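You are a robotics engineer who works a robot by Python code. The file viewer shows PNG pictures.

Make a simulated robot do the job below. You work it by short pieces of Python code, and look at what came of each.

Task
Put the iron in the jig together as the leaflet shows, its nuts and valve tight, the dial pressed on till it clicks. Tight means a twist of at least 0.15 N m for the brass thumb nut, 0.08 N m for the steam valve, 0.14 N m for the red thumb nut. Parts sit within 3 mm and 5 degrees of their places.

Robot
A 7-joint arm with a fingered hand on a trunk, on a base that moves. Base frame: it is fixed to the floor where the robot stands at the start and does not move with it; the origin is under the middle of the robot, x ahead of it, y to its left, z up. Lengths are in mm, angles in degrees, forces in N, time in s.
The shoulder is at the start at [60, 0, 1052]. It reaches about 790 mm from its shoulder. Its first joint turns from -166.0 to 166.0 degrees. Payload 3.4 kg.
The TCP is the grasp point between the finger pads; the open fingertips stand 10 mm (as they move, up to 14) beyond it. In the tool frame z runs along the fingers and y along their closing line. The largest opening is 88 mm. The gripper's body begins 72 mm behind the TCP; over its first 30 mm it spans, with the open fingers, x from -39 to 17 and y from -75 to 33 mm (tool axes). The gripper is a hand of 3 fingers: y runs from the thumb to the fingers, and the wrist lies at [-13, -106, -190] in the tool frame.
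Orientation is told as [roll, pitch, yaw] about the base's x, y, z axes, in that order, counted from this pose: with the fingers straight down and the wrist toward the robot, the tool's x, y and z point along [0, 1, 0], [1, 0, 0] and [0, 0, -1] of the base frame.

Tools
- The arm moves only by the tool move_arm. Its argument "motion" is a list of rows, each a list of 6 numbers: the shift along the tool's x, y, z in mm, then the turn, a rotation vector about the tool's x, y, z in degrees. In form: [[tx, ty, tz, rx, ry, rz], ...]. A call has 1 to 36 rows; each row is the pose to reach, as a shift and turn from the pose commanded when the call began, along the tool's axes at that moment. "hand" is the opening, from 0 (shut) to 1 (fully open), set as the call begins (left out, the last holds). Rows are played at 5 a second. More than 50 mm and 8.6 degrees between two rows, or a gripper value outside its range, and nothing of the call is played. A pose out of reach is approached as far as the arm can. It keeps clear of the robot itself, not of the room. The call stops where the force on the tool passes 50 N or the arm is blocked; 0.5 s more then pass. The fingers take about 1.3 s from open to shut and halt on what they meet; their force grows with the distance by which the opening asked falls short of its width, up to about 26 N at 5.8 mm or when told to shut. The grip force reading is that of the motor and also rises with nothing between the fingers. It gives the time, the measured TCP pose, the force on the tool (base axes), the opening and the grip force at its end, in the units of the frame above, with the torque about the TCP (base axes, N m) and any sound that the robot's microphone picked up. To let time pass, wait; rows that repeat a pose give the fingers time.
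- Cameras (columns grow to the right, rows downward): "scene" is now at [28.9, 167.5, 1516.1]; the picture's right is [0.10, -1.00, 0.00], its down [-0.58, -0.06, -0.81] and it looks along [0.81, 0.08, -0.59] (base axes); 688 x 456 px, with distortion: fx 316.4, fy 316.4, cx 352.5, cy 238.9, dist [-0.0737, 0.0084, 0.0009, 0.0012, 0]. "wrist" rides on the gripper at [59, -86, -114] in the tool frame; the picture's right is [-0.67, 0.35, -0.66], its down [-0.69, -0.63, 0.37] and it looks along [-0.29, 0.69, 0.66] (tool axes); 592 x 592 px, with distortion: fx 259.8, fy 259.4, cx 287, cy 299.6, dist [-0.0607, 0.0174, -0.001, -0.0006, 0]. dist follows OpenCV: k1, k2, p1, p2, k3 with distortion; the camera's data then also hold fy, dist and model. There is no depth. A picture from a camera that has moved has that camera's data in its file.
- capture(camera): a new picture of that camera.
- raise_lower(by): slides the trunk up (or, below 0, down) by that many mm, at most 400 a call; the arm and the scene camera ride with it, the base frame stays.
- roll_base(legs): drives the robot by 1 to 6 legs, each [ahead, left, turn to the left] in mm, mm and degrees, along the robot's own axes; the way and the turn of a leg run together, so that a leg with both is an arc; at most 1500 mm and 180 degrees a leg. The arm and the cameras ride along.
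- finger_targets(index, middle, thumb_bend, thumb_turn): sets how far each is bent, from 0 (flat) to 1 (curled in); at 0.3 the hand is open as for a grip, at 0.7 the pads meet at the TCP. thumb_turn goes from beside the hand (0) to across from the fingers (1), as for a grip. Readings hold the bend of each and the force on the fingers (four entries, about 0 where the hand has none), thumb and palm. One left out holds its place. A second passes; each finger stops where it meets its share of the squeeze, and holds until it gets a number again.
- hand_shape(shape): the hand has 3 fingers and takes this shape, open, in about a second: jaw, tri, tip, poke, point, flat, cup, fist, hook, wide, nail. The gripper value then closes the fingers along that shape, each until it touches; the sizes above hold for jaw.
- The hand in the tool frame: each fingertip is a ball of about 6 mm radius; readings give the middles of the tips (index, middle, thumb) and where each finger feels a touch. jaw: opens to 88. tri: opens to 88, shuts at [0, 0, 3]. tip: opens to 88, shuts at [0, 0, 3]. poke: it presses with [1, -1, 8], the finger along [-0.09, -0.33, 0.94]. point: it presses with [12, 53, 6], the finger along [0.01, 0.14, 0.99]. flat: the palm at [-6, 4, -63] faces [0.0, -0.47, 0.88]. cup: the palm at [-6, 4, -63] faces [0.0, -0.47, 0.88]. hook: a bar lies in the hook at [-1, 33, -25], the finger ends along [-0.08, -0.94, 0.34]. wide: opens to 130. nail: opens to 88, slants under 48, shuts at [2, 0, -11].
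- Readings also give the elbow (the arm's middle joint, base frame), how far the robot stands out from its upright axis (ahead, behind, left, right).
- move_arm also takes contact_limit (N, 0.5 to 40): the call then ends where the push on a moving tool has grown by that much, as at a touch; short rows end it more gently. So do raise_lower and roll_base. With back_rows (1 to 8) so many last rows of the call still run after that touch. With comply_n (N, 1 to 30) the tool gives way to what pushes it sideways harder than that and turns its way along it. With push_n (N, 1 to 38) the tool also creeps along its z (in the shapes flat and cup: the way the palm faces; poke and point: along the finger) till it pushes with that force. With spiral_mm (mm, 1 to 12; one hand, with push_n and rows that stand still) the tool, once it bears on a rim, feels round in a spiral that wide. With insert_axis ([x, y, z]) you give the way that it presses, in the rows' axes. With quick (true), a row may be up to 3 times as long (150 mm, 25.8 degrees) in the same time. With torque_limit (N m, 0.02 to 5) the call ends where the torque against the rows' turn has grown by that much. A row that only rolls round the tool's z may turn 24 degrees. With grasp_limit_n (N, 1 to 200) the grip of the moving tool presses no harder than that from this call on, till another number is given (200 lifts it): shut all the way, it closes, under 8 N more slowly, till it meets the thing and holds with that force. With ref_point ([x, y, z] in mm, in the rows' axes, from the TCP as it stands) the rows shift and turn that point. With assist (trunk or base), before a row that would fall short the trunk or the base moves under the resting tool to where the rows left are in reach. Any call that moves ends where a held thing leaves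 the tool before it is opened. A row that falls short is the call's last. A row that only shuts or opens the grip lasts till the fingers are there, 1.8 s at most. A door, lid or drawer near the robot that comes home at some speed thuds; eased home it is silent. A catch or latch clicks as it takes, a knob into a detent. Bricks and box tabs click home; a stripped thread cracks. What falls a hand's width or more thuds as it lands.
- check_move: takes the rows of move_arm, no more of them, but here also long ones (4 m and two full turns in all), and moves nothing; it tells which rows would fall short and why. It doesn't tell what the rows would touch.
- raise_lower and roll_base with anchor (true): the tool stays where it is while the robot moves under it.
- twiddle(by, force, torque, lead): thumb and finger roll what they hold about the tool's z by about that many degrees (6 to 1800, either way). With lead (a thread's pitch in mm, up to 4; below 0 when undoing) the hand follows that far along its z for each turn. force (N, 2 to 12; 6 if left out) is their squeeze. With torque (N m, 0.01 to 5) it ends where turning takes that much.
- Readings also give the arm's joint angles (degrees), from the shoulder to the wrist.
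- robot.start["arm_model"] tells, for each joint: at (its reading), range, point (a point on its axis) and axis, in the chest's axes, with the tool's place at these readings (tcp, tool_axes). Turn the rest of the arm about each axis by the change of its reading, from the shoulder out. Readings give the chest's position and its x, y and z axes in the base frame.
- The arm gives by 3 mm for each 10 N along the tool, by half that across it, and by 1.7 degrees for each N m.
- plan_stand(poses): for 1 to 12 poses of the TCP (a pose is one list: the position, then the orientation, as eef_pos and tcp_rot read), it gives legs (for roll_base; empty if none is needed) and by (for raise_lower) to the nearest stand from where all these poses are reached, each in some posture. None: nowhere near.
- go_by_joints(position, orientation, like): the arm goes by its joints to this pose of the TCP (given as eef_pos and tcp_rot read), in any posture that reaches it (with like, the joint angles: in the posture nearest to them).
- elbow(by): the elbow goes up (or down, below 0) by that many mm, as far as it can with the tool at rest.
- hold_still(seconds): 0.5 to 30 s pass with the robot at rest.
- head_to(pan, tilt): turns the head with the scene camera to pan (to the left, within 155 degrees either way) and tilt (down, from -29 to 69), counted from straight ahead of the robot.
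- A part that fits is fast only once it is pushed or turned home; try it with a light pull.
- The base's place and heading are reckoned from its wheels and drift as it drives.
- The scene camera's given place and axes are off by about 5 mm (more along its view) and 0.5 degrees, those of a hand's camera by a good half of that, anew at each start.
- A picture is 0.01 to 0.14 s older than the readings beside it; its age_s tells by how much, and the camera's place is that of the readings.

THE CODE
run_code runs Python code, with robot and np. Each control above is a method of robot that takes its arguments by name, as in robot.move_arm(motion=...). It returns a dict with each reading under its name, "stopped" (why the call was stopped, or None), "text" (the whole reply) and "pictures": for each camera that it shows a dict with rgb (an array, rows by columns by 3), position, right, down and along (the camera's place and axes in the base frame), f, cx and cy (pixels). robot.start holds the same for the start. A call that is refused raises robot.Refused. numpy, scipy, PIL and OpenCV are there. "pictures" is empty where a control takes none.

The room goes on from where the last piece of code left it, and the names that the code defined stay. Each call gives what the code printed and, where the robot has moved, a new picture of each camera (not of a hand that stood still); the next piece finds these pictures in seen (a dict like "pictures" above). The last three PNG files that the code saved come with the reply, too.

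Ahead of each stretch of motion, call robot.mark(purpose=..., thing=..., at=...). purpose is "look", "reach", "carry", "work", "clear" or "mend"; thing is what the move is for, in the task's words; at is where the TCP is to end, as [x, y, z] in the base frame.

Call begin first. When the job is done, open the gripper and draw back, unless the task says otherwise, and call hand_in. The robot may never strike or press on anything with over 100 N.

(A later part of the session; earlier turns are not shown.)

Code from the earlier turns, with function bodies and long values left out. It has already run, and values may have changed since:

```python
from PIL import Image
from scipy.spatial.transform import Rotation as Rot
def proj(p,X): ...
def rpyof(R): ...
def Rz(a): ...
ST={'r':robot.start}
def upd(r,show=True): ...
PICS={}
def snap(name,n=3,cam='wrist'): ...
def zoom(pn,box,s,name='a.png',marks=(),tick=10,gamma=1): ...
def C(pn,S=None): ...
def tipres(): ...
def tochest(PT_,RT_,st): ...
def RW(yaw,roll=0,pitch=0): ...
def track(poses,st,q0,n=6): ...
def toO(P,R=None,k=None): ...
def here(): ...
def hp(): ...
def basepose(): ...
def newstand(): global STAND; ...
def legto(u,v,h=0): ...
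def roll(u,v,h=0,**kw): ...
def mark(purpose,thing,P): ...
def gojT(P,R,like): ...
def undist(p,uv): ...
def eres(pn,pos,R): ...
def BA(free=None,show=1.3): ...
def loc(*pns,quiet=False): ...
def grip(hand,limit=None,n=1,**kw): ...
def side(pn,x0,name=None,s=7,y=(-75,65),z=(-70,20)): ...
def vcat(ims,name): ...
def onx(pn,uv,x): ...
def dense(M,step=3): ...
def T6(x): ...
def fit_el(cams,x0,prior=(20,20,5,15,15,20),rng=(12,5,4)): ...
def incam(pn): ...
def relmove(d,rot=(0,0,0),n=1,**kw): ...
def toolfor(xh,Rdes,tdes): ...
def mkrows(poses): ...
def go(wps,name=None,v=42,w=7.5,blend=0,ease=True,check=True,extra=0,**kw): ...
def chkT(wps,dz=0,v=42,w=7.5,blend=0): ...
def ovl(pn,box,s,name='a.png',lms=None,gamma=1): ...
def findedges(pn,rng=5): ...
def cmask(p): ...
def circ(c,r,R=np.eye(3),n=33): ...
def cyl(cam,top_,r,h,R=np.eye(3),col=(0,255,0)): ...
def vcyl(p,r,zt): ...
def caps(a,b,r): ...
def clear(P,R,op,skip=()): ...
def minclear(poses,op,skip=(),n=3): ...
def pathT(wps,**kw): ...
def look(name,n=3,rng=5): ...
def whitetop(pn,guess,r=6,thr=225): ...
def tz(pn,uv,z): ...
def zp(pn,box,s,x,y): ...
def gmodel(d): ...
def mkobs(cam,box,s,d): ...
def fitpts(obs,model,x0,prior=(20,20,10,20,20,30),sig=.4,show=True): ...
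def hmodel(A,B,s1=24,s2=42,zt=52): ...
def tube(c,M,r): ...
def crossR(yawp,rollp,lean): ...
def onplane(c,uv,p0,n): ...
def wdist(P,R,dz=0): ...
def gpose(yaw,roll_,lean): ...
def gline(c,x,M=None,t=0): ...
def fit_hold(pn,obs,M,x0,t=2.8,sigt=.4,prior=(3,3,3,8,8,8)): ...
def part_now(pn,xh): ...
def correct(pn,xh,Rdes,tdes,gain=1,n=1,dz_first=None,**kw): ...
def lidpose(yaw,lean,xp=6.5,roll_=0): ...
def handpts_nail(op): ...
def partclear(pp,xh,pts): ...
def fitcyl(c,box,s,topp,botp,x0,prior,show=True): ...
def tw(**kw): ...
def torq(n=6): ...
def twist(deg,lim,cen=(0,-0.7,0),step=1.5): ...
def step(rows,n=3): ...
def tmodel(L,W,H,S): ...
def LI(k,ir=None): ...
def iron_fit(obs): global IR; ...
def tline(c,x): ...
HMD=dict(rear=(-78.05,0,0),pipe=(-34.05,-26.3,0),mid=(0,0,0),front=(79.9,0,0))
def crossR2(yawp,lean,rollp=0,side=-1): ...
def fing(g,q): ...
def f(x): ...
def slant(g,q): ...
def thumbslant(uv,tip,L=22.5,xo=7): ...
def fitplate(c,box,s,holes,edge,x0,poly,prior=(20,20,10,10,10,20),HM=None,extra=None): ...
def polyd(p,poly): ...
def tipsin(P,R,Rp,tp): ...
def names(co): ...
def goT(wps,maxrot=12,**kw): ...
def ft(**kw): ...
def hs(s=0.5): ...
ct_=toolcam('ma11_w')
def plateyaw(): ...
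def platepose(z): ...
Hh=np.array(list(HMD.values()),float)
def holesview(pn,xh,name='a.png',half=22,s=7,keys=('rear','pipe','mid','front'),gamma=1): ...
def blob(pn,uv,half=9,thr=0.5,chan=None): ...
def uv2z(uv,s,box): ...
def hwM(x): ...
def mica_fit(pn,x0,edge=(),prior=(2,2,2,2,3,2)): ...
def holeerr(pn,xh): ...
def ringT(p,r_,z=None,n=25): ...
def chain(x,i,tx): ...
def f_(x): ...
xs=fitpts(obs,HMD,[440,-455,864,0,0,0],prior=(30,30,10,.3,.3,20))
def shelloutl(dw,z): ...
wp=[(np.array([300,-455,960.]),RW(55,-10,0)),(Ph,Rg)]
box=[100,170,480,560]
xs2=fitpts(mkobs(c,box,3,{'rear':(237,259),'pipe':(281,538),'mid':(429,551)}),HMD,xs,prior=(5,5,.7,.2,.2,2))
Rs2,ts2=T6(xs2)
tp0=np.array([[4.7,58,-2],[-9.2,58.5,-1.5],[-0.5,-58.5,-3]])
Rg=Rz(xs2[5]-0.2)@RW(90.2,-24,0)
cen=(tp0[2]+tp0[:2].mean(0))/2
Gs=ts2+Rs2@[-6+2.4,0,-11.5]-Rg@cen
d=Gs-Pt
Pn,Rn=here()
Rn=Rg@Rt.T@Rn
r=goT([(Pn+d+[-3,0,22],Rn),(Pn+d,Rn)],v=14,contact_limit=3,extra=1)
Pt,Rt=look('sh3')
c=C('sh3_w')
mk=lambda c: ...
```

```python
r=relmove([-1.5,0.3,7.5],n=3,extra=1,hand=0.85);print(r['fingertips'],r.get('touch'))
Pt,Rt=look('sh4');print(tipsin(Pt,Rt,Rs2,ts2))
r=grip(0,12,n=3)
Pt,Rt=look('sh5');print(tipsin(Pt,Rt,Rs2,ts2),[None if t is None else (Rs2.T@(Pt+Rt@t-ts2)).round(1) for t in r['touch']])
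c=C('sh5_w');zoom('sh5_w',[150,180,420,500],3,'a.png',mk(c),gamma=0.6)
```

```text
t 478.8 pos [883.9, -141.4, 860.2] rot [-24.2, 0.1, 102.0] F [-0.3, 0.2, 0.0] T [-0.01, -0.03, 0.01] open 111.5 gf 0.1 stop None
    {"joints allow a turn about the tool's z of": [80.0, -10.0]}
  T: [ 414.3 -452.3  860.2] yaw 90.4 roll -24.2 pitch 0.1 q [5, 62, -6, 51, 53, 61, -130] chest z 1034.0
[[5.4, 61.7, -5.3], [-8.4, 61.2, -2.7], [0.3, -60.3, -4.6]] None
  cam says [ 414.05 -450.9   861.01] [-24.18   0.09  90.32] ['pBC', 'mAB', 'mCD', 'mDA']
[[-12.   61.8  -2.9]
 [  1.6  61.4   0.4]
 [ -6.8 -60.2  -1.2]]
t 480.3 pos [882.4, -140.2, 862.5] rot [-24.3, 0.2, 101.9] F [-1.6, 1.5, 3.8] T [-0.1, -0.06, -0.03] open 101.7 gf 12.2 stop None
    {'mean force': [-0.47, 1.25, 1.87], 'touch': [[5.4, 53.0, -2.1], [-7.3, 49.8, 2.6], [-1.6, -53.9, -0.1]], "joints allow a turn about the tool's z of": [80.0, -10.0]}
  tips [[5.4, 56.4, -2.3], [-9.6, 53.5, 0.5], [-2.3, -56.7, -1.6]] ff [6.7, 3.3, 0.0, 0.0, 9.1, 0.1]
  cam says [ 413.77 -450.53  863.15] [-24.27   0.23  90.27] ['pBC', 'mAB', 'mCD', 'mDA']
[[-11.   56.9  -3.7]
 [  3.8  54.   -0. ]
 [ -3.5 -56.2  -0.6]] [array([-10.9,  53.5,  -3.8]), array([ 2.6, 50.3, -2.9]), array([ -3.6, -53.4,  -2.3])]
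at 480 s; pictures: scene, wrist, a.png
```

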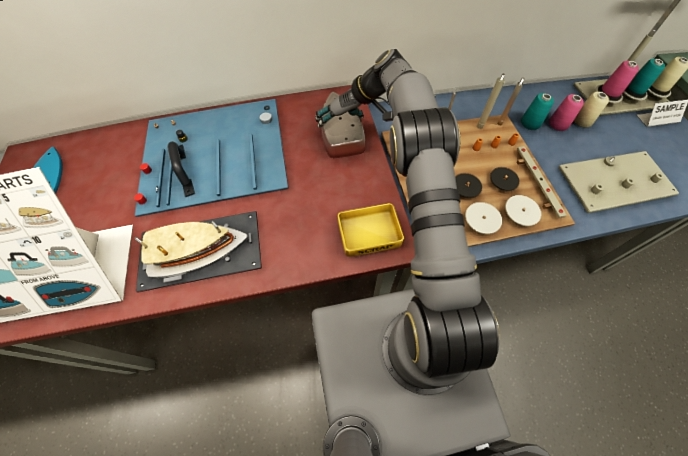

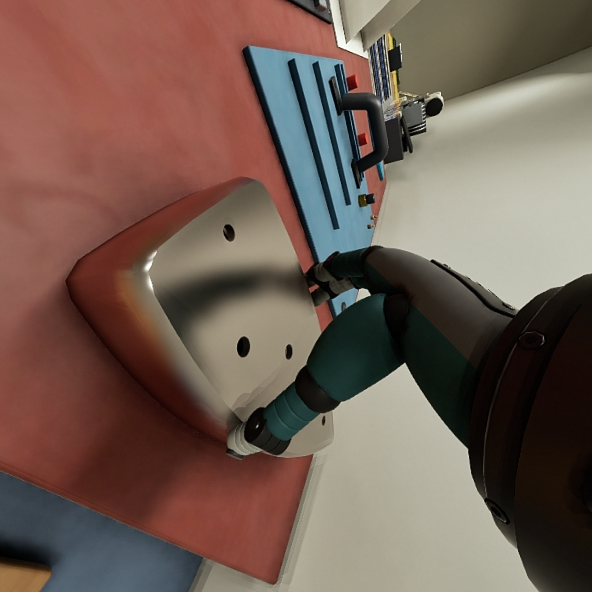

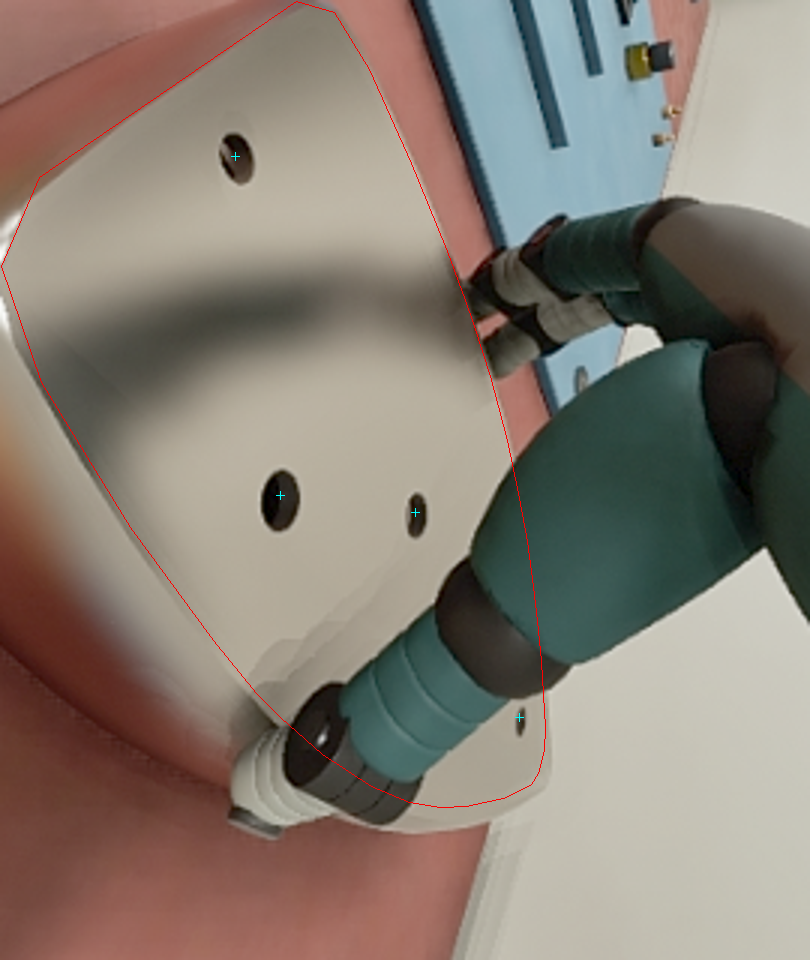

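```python
r=relmove([0.5,0,-3.6],n=2,extra=2,hand=0.86);print(r['fingertips'],r.get('touch'))
Pt,Rt=look('sh6');print(tipsin(Pt,Rt,Rs2,ts2))
```

```text
t 481.7 pos [883.2, -140.5, 856.2] rot [-24.2, 0.2, 101.9] F [0.6, 0.6, 0.5] T [-0.03, 0.03, -0.01] open 110.2 gf 0.1 stop None
    {'mean force': [-0.05, -0.22, 0.23], "joints allow a turn about the tool's z of": [80.0, -20.0]}
  T: [ 413.8 -451.3  856.2] yaw 90.3 roll -24.2 pitch 0.2 q [5, 62, -6, 51, 53, 61, -130] chest z 1034.4
[[5.2, 60.5, -5.3], [-9.2, 61.5, -3.9], [-0.9, -62.5, -5.0]] None
  cam says [ 414.37 -450.51  856.93] [-24.22   0.13  90.3 ] ['pBC', 'mAB', 'mCD', 'mDA']
[[-11.5  61.   -7. ]
 [  2.2  62.1  -2.3]
 [ -5.6 -62.   -4.4]]
at 482 s; pictures: scene, wrist
```

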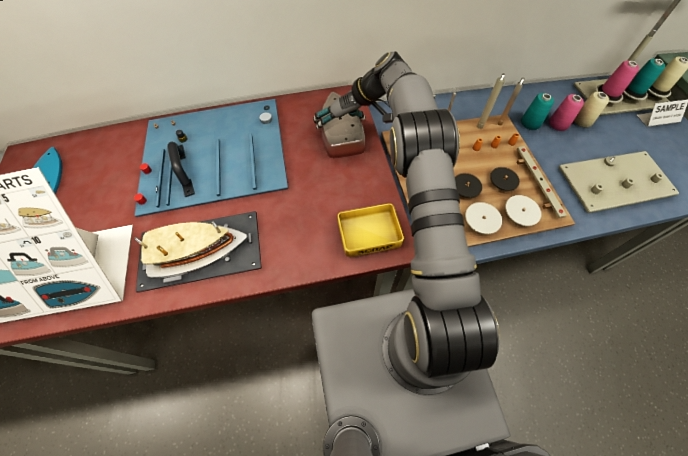

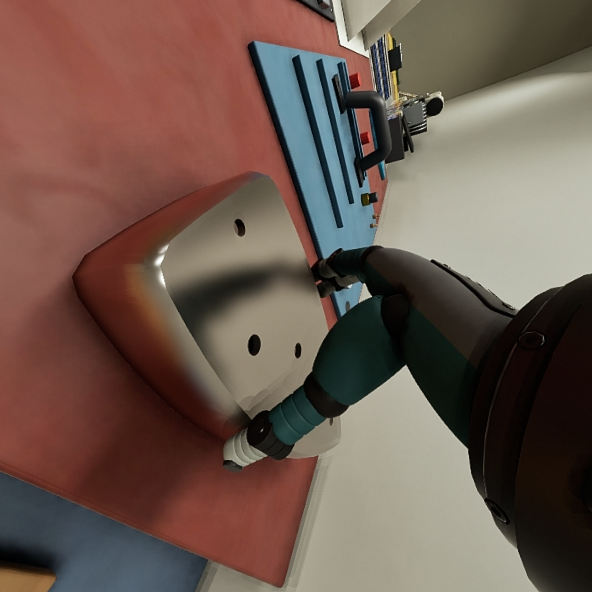

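```python
r=grip(0,12,n=3)
Pt,Rt=look('sh7');ti=tipsin(Pt,Rt,Rs2,ts2);print(ti,[None if t is None else (Rs2.T@(Pt+Rt@t-ts2)).round(1) for t in r['touch']])
c=C('sh7_w');zoom('sh7_w',[150,180,420,500],3,'a.png',mk(c),gamma=0.6)
```

```text
t 482.9 pos [883.4, -140.9, 857.8] rot [-24.2, 0.1, 102.0] F [0.3, 1.9, 3.1] T [0.02, 0.04, 0.04] open 103.0 gf 12.2 stop None
    {'mean force': [-0.33, 0.44, 1.26], 'touch': [[6.8, 52.9, -6.7], [-8.1, 51.4, -0.6], [0.8, -55.2, -5.2]], "joints allow a turn about the tool's z of": [80.0, -20.0]}
  tips [[4.4, 57.7, -2.1], [-9.3, 55.7, -0.5], [-1.1, -58.5, -3.8]] ff [10.6, 2.4, 0.0, 0.0, 11.0, 0.1]
  cam says [ 414.43 -450.46  858.67] [-24.2    0.03  90.35] ['pBC', 'mAB', 'mCD', 'mDA']
[[ -9.4  58.3  -7.7]
 [  3.7  56.3  -3.5]
 [ -4.8 -57.9  -3.8]] [array([-13.5,  53.5,  -4.5]), array([ 2.6, 52. , -3.9]), array([ -7.1, -54.6,  -3.3])]
at 483 s; pictures: scene, wrist, a.png
```

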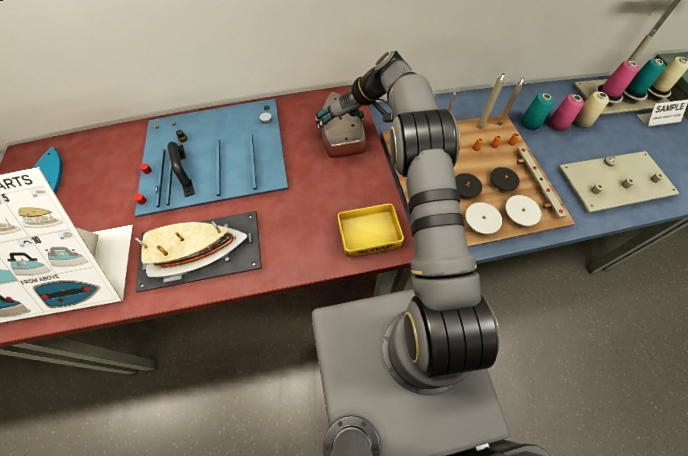

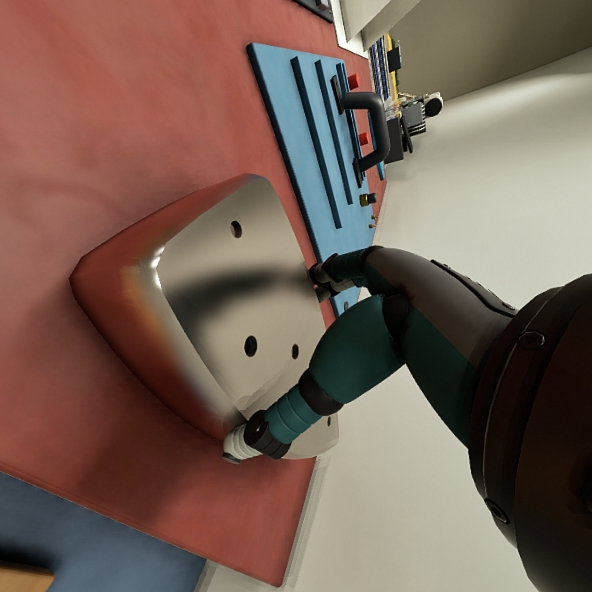

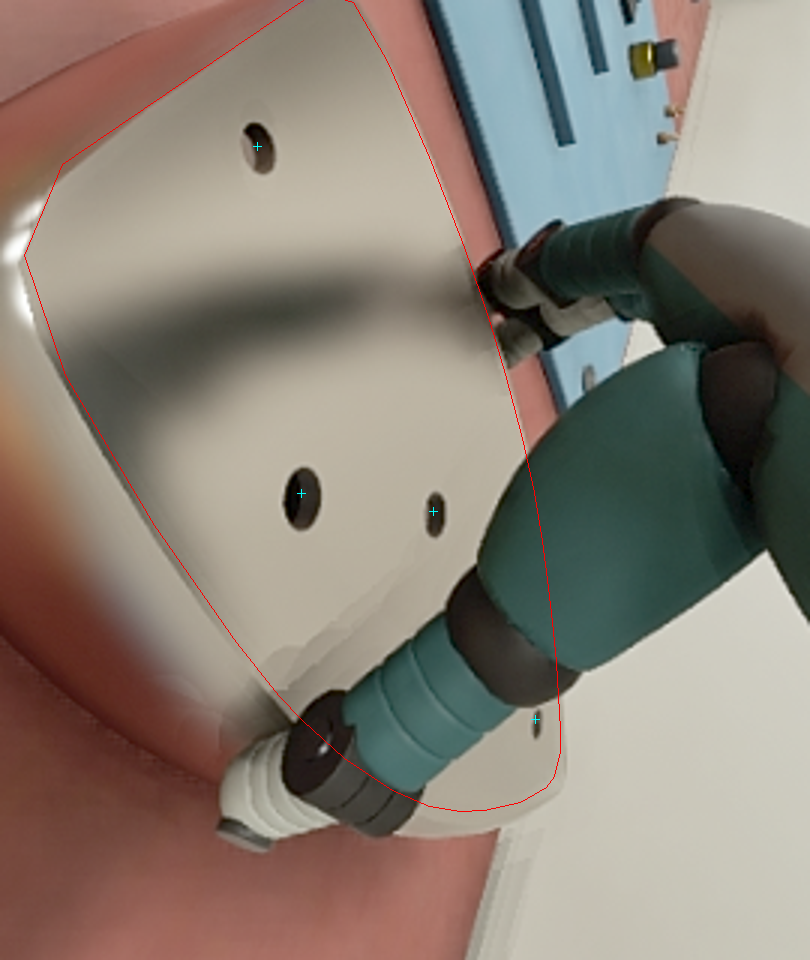

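```python
box=[150,180,420,500]
x0=np.r_[Rt.T@(ts2-Pt),Rot.from_matrix(Rt.T@Rs2).as_euler('xyz',degrees=True)]
xh=fitpts(mkobs(ct_,box,3,{'rear':(258,148),'pipe':(302,498),'mid':(435,514),'front':(537,722)}),HMD,x0,prior=(2,2,1,1,1,2))
mark('carry','chrome shell',[125.4,-46,875])
r=relmove([0,0,11],n=5,extra=3);print(r['fingertips'],r['finger forces'])
snap('sh8',2)
mkh=lambda xh:[(proj(ct_,shelloutl(6,0)@T6(xh)[0].T+T6(xh)[1]),(255,0,0),'l'),(proj(ct_,Hh@T6(xh)[0].T+T6(xh)[1]),(0,255,255))]
zoom('sh8_w',box,3,'a.png',mkh(xh),gamma=0.6)
```

```text
fit [  -7.42   -1.25   -5.74  180.31  -24.29 -179.92] rms 0.09 px sd [0.18 0.28 0.33 0.55 0.18 0.2 ]
t 484.8 pos [883.2, -138.9, 870.1] rot [-24.2, -0.1, 102.0] F [-1.2, 1.0, 5.2] T [0.18, 0.05, 0.01] open 90.2 gf 12.0 stop None
    {'mean force': [-0.42, 0.19, 4.91], 'touch': [[5.0, 47.0, 1.8], [-6.7, 44.7, 8.5], [-1.5, -53.4, 5.3]], "joints allow a turn about the tool's z of": [60.0, -10.0]}
  T: [ 414.1 -449.8  870.1] yaw 90.4 roll -24.2 pitch -0.1 q [5, 61, -6, 51, 53, 62, -129] chest z 1033.7
[[5.1, 50.5, 2.7], [-9.6, 45.7, 3.6], [-0.6, -50.7, 0.0]] [9.1, 1.7, 0.0, 0.0, 11.0, 0.0]
at 485 s; pictures: scene, wrist, a.png
```

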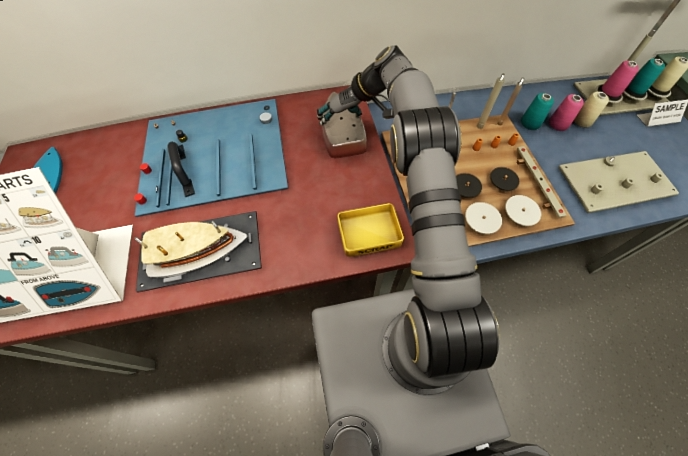

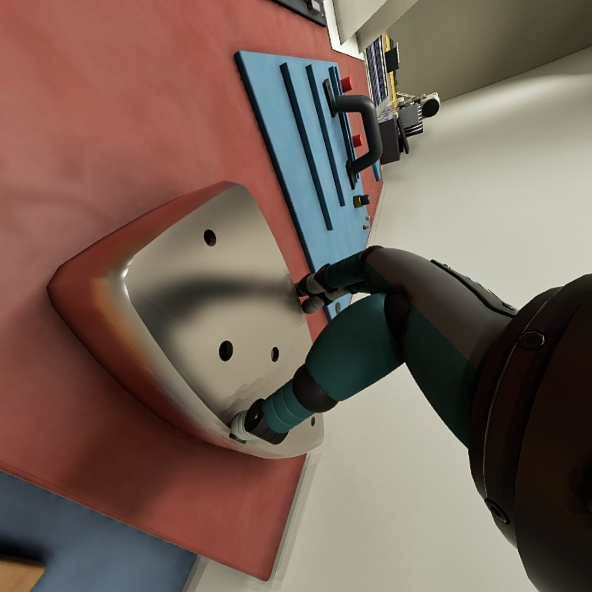

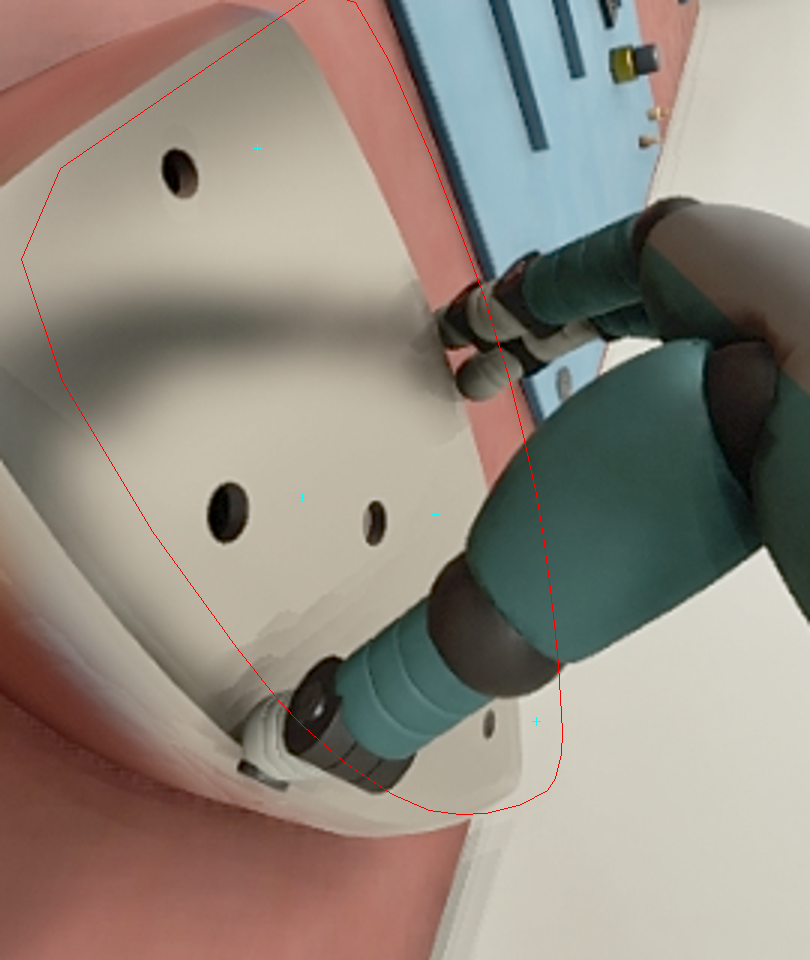

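```python
mark('mend','chrome shell',Gs)
r=relmove([0,0,3],n=2,extra=2,hand=0.93);print(r['fingertips'],r.get('touch'))
Pt,Rt=look('sh9')
names_=['m5_w','sh5_w','sh7_w','sh4_w','sh6_w','sh8_w']
bx_=[210,385,310,480]
ims=[]
for n_ in names_:
    t_=np.array(PICS[n_]['tips'][2],float);print(n_,t_)
    ims.append(zoom(n_,bx_,6,None,[(proj(ct_,t_),(255,0,0))]+[(proj(ct_,np.array([t_+[7.4,18.3*np.sin(np.radians(a_)),-18.3*np.cos(np.radians(a_))] for a_ in range(0,41,10)])),(0,255,0))],gamma=0.45))
o=Image.new('RGB',(ims[0].width*3,ims[0].height*2))
for i,im in enumerate(ims): o.paste(im,((i%3)*im.width,(i//3)*im.height))
o.save('a.png')
```

```text
t 486.1 pos [884.4, -140.9, 869.8] rot [-24.1, 0.1, 101.9] F [0.4, 0.0, 1.0] T [0.02, 0.02, 0.0] open 121.4 gf 0.0 stop None
    {'mean force': [-0.14, 0.04, 0.44], "joints allow a turn about the tool's z of": [60.0, -10.0]}
  T: [ 414.9 -452.   869.8] yaw 90.3 roll -24.1 pitch 0.1 q [5, 61, -6, 51, 53, 62, -129] chest z 1033.6
[[4.4, 65.1, -8.1], [-8.5, 66.1, -7.7], [-0.7, -66.7, -9.2]] None
  cam says [ 415.02 -450.36  870.48] [-24.13   0.11  90.32] ['pBC', 'mAB', 'mCD', 'mDA']
m5_w [  1.7 -54.7  -2.3]
sh5_w [ -2.3 -56.7  -1.6]
sh7_w [ -1.1 -58.5  -3.8]
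sh4_w [  0.3 -60.3  -4.6]
sh6_w [ -0.9 -62.5  -5. ]
sh8_w [ -0.6 -50.7   0. ]
at 486 s; pictures: scene, wrist, a.png
```

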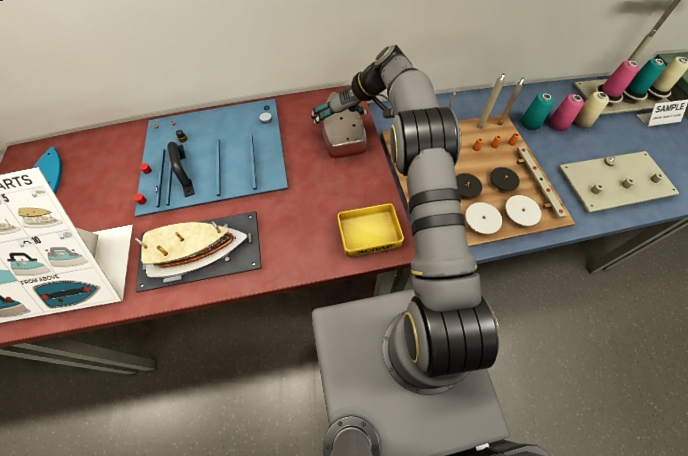

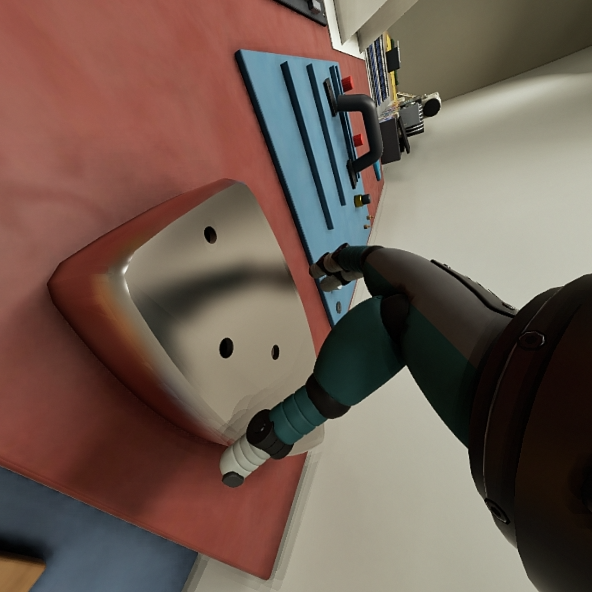

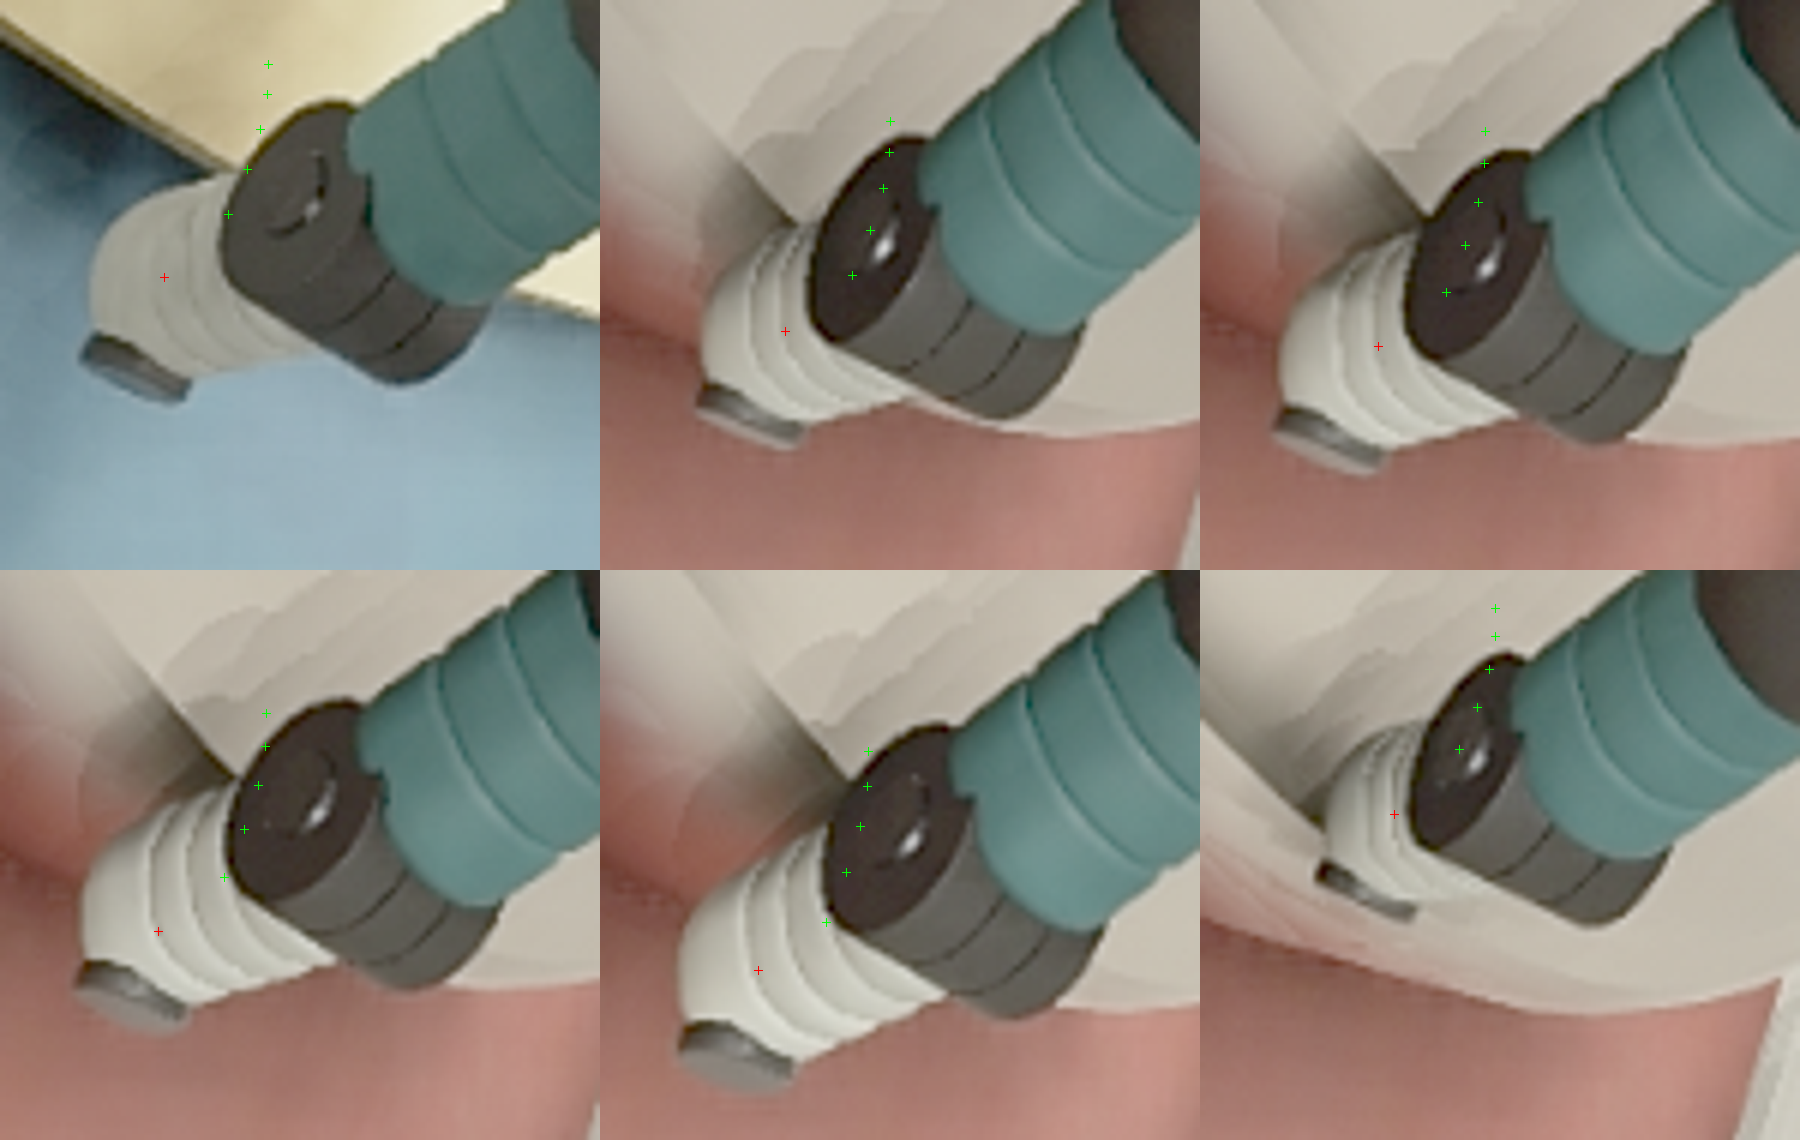

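```python
c=C('sh9_w');ob=[(c,k,blob('sh9_w',uv,h_)[0]) for k,uv,h_ in(('rear',(210,235),12),('pipe',(226,348),14),('mid',(275.5,352),11))];print([o[2] for o in ob])
xs2=fitpts(ob,HMD,xs2,prior=(6,8,.3,.1,.1,3));Rs2,ts2=T6(xs2)
Rg=Rz(xs2[5]-0.2)@RW(90.2,-24,0)
Gs=ts2+Rs2@[-4.5,0,-10.6]-Rg@cen
d=Gs-Pt;print(Gs,d,rpyof(Rg));Pn,Rn=here();Rn=Rg@Rt.T@Rn
r=goT([(Pn+d*[1,1,0.25],Rn),(Pn+d,Rn)],v=6,contact_limit=3,extra=1)
Pt,Rt=look('sh10');c=C('sh10_w');print(tipsin(Pt,Rt,Rs2,ts2),r.get('touch'))
zoom('sh10_w',box,3,'a.png',mk(c),gamma=0.6)
```

```text
[array([209.84, 234.22]), array([225.86, 347.59]), array([275.1, 351.9])]
fit [ 418.19 -454.11  866.74    0.03    0.08    0.53] rms 0.22 px sd [0.27 0.34 0.34 0.1  0.1  0.28]
[ 413.39 -454.02  853.41] [ -1.63  -3.66 -17.07] [-24.     0.    90.53]
t 487.5 pos [882.9, -145.3, 854.7] rot [-24.2, 0.1, 101.9] F [-0.2, -0.4, 0.2] T [0.02, 0.01, -0.02] open 121.4 gf 0.0 stop None
    {"joints allow a turn about the tool's z of": [80.0, -10.0]}
  T: [ 412.5 -456.   854.7] yaw 90.3 roll -24.2 pitch 0.1 q [4, 62, -8, 51, 55, 62, -131] chest z 1034.1
  cam says [ 413.11 -454.53  854.81] [-24.15   0.09  90.27] ['pBC', 'mAB', 'mCD', 'mDA']
[[-12.5  65.3  -5.9]
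 [ -0.2  65.7  -1.6]
 [ -8.5 -67.1  -3.1]] None
at 488 s; pictures: scene, wrist, a.png
```

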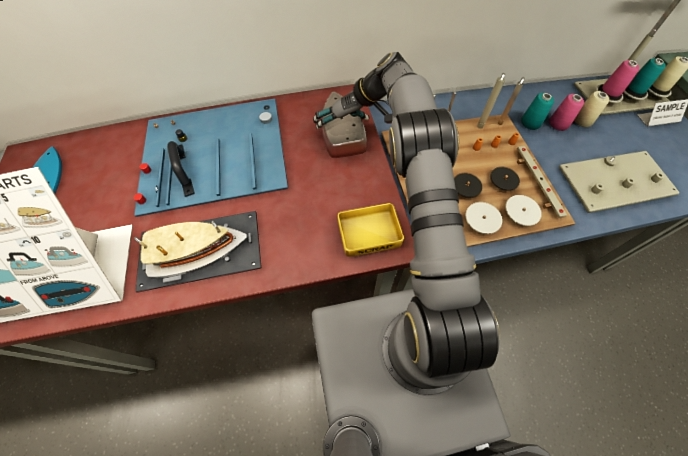

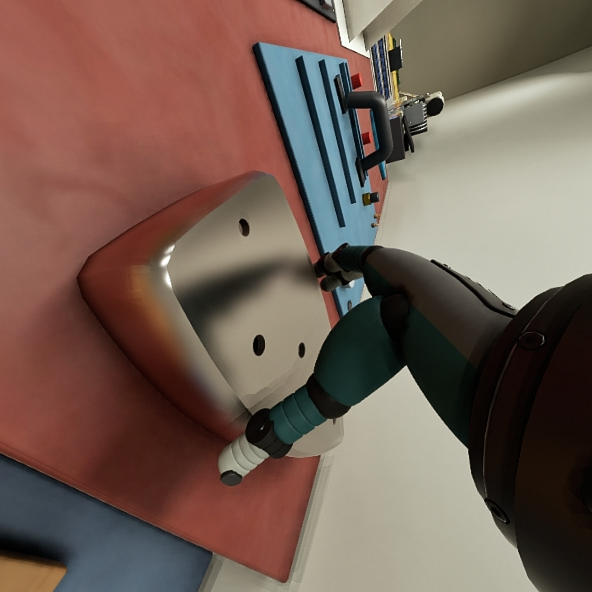

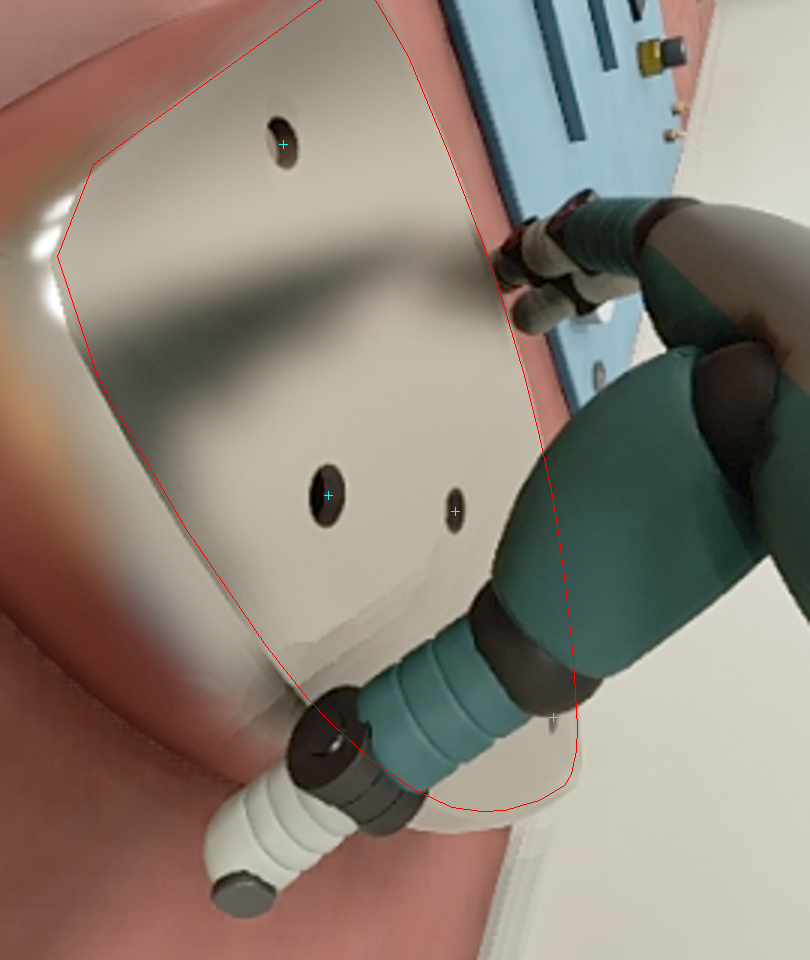

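```python
r=relmove([0,0.7,-1.6],n=1,extra=1)
r=grip(0,200,n=4)
Pt,Rt=look('sh11');ti=tipsin(Pt,Rt,Rs2,ts2);print(ti,[None if t is None else (Rs2.T@(Pt+Rt@t-ts2)).round(1) for t in r['touch']])
c=C('sh11_w');zoom('sh11_w',box,3,'a.png',mk(c),gamma=0.6)
```

```text
t 488.2 pos [881.8, -143.7, 852.8] rot [-24.2, 0.1, 101.9] F [0.4, -0.7, -0.1] T [-0.01, 0.01, 0.0] open 121.4 gf 0.0 stop None
    {"joints allow a turn about the tool's z of": [80.0, -10.0]}
  T: [ 411.8 -454.2  852.8] yaw 90.3 roll -24.2 pitch 0.1 q [4, 62, -8, 52, 55, 61, -132] chest z 1034.1
t 490.0 pos [883.2, -144.3, 855.4] rot [-24.3, 0.5, 101.9] F [-0.2, 0.7, 5.9] T [-0.31, -0.01, 0.02] open 101.2 gf 25.8 stop None
    {'mean force': [-0.01, 0.7, 2.3], 'touch': [[6.6, 52.4, -11.6], [-8.9, 49.9, 1.2], [0.4, -56.6, -7.9]], "joints allow a turn about the tool's z of": [80.0, -10.0]}
  tips [[4.9, 55.1, -1.7], [-9.1, 52.9, 0.9], [0.2, -61.0, -3.7]] ff [22.3, 10.3, 0.0, 0.0, 31.0, 0.0]
  cam says [ 412.98 -453.73  855.65] [-24.24   0.5   90.28] ['pBC', 'mAB', 'mCD', 'mDA']
[[-10.1  55.5 -12.1]
 [  3.7  53.3  -8.7]
 [ -7.2 -60.5  -7.2]] [array([-15.8,  52.9,  -3.7]), array([ 3.6, 50.3, -9. ]), array([ -9.1, -56.1,  -3.5])]
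at 490 s; pictures: scene, wrist, a.png
```

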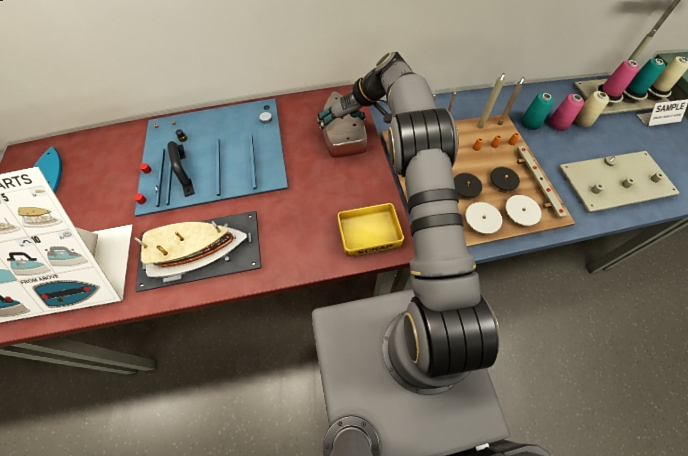

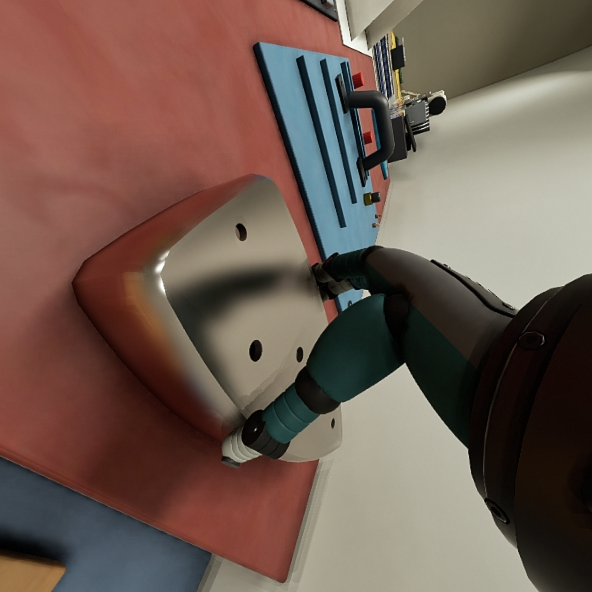

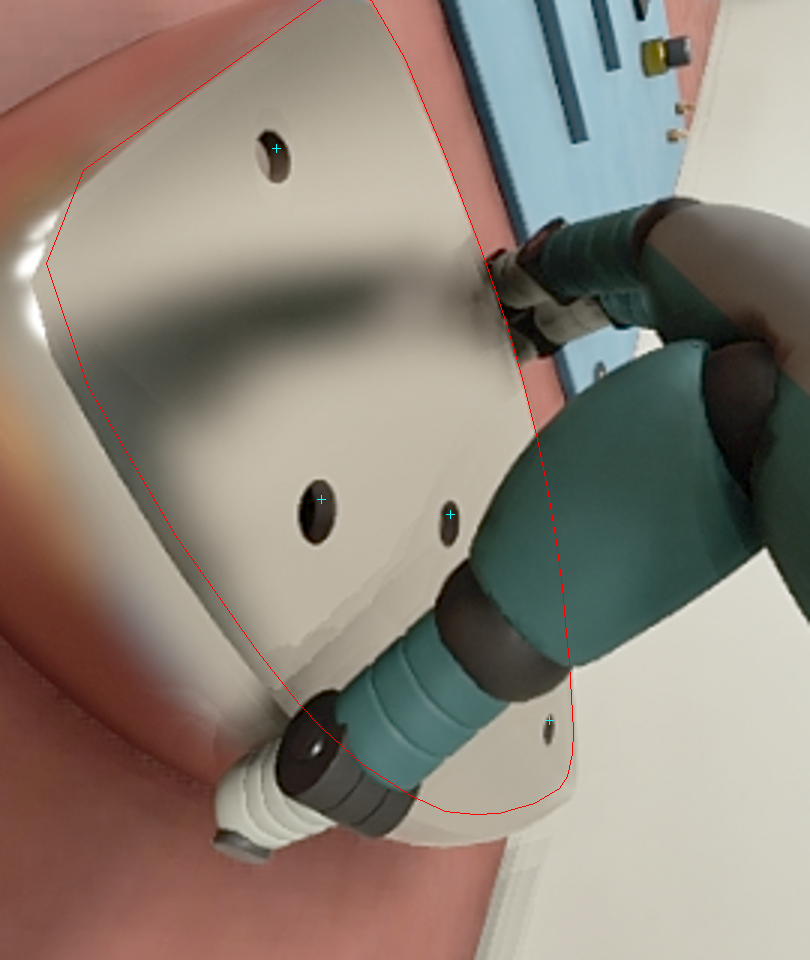

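```python
mark('carry','chrome shell',[125.4,-46,875])
def liftstep(dz,n=2,extra=2):
    P_,R_=here();dl=R_.T@np.array([0,0,dz]);rows=[list(np.r_[dl*(i+1)/n,0,0,0]) for i in range(n)]+[list(np.r_[dl,0,0,0])]*extra
    r=upd(robot.move_arm(motion=rows),False);print('z',r['eef_pos'][2],'meanF',r.get('mean force'),'T',r['ft_torque'],'touch',r.get('touch'),'tips',r['fingertips'],r['finger forces'],r['stopped']);return r
r=liftstep(3)
if r['touch'][2][2]<-5.5:
    r=liftstep(3)
snap('sh12',2);zoom('sh12_w',box,3,'a.png',mk(C('sh11_w')),gamma=0.6)
```

```text
z 856.0 meanF [0.77, 0.87, 2.5] T [-0.18, 0.02, 0.07] touch [[4.9, 51.5, -10.0], [-8.6, 50.1, 2.0], [1.0, -57.5, -7.0]] tips [[4.0, 56.0, -2.5], [-10.0, 52.3, 1.8], [0.2, -61.0, -3.7]] [21.2, 10.4, 0.0, 0.1, 29.9, 0.1] None
z 858.4 meanF [0.68, 0.72, 1.74] T [-0.17, 0.02, 0.02] touch [[5.7, 50.1, -11.1], [-8.8, 47.7, 2.2], [1.7, -57.9, -3.8]] tips [[5.0, 54.4, -0.7], [-9.9, 50.6, 1.9], [0.2, -61.0, -3.7]] [20.8, 9.1, 0.1, 0.0, 27.2, 0.0] None
at 492 s; pictures: scene, wrist, a.png
```

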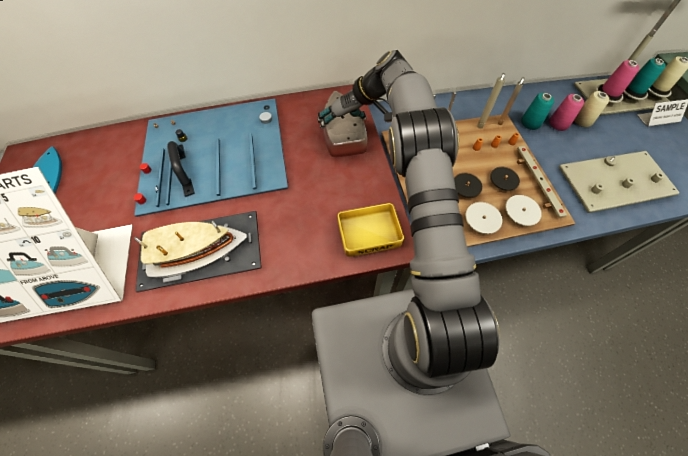

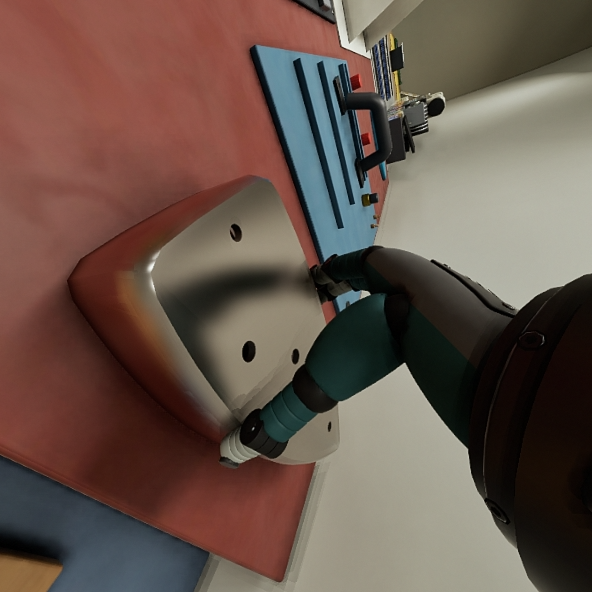

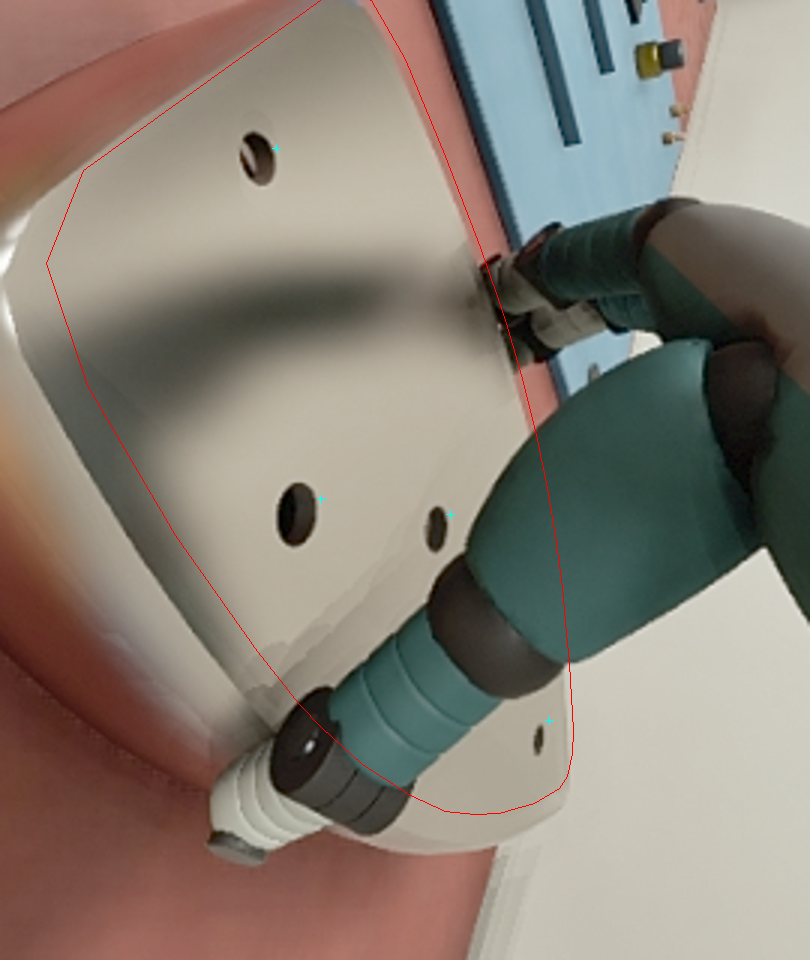

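```python
mark('mend','chrome shell',[294,-454,855])
r=liftstep(-5,n=2,extra=1)
r=relmove([-120,0,0],n=10,extra=1,contact_limit=10);print(r['fingertips'],r['finger forces'],r.get('touch'))
Pt,Rt=look('sh13');zoom('sh13_w',box,3,'a.png',gamma=0.6)
```

```text
z 858.1 meanF None T [-0.48, -0.03, -0.07] touch [[4.7, 49.8, -9.3], [-8.9, 48.4, 1.6], [0.9, -58.3, -5.0]] tips [[5.4, 54.1, -0.8], [-8.6, 51.7, 2.2], [-0.8, -62.7, -4.3]] [20.7, 9.5, 0.0, 0.0, 29.0, 0.0] None
t 496.5 pos [817.2, -158.2, 859.3] rot [-24.5, 2.3, 102.6] F [2.4, 0.6, 7.8] T [-0.51, -0.06, 0.15] open 96.4 gf 26.1 stop stopped in row 7: the force on the tool changed by as much as was asked; the commanded pose now lies on the row's line, as far along as the tool got
    {'touch': [[3.9, 48.1, -7.9], [-9.7, 47.3, 2.9], [3.7, -58.5, -4.1]], "joints allow a turn about the tool's z of": [80.0, -80.0], 'stopped in row 7': "the force on the tool changed by as much as was asked; the commanded pose now lies on the row's line, as far along as the tool got"}
  T: [ 345.6 -455.4  859.3] yaw 91.0 roll -24.5 pitch 2.3 q [5, 44, -5, 82, 56, 53, -143] chest z 1032.6
[[2.9, 51.7, -0.1], [-11.7, 49.8, 3.4], [2.9, -61.0, -3.8]] [18.1, 8.0, 0.0, 0.0, 28.8, 0.0] [[3.9, 48.1, -7.9], [-9.7, 47.3, 2.9], [3.7, -58.5, -4.1]]
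  cam says [ 345.27 -454.22  860.93] [-24.47   2.29  90.99] ['pBC', 'pCD', 'mAB', 'mCD', 'mDA']
at 496 s; pictures: scene, wrist, a.png
```

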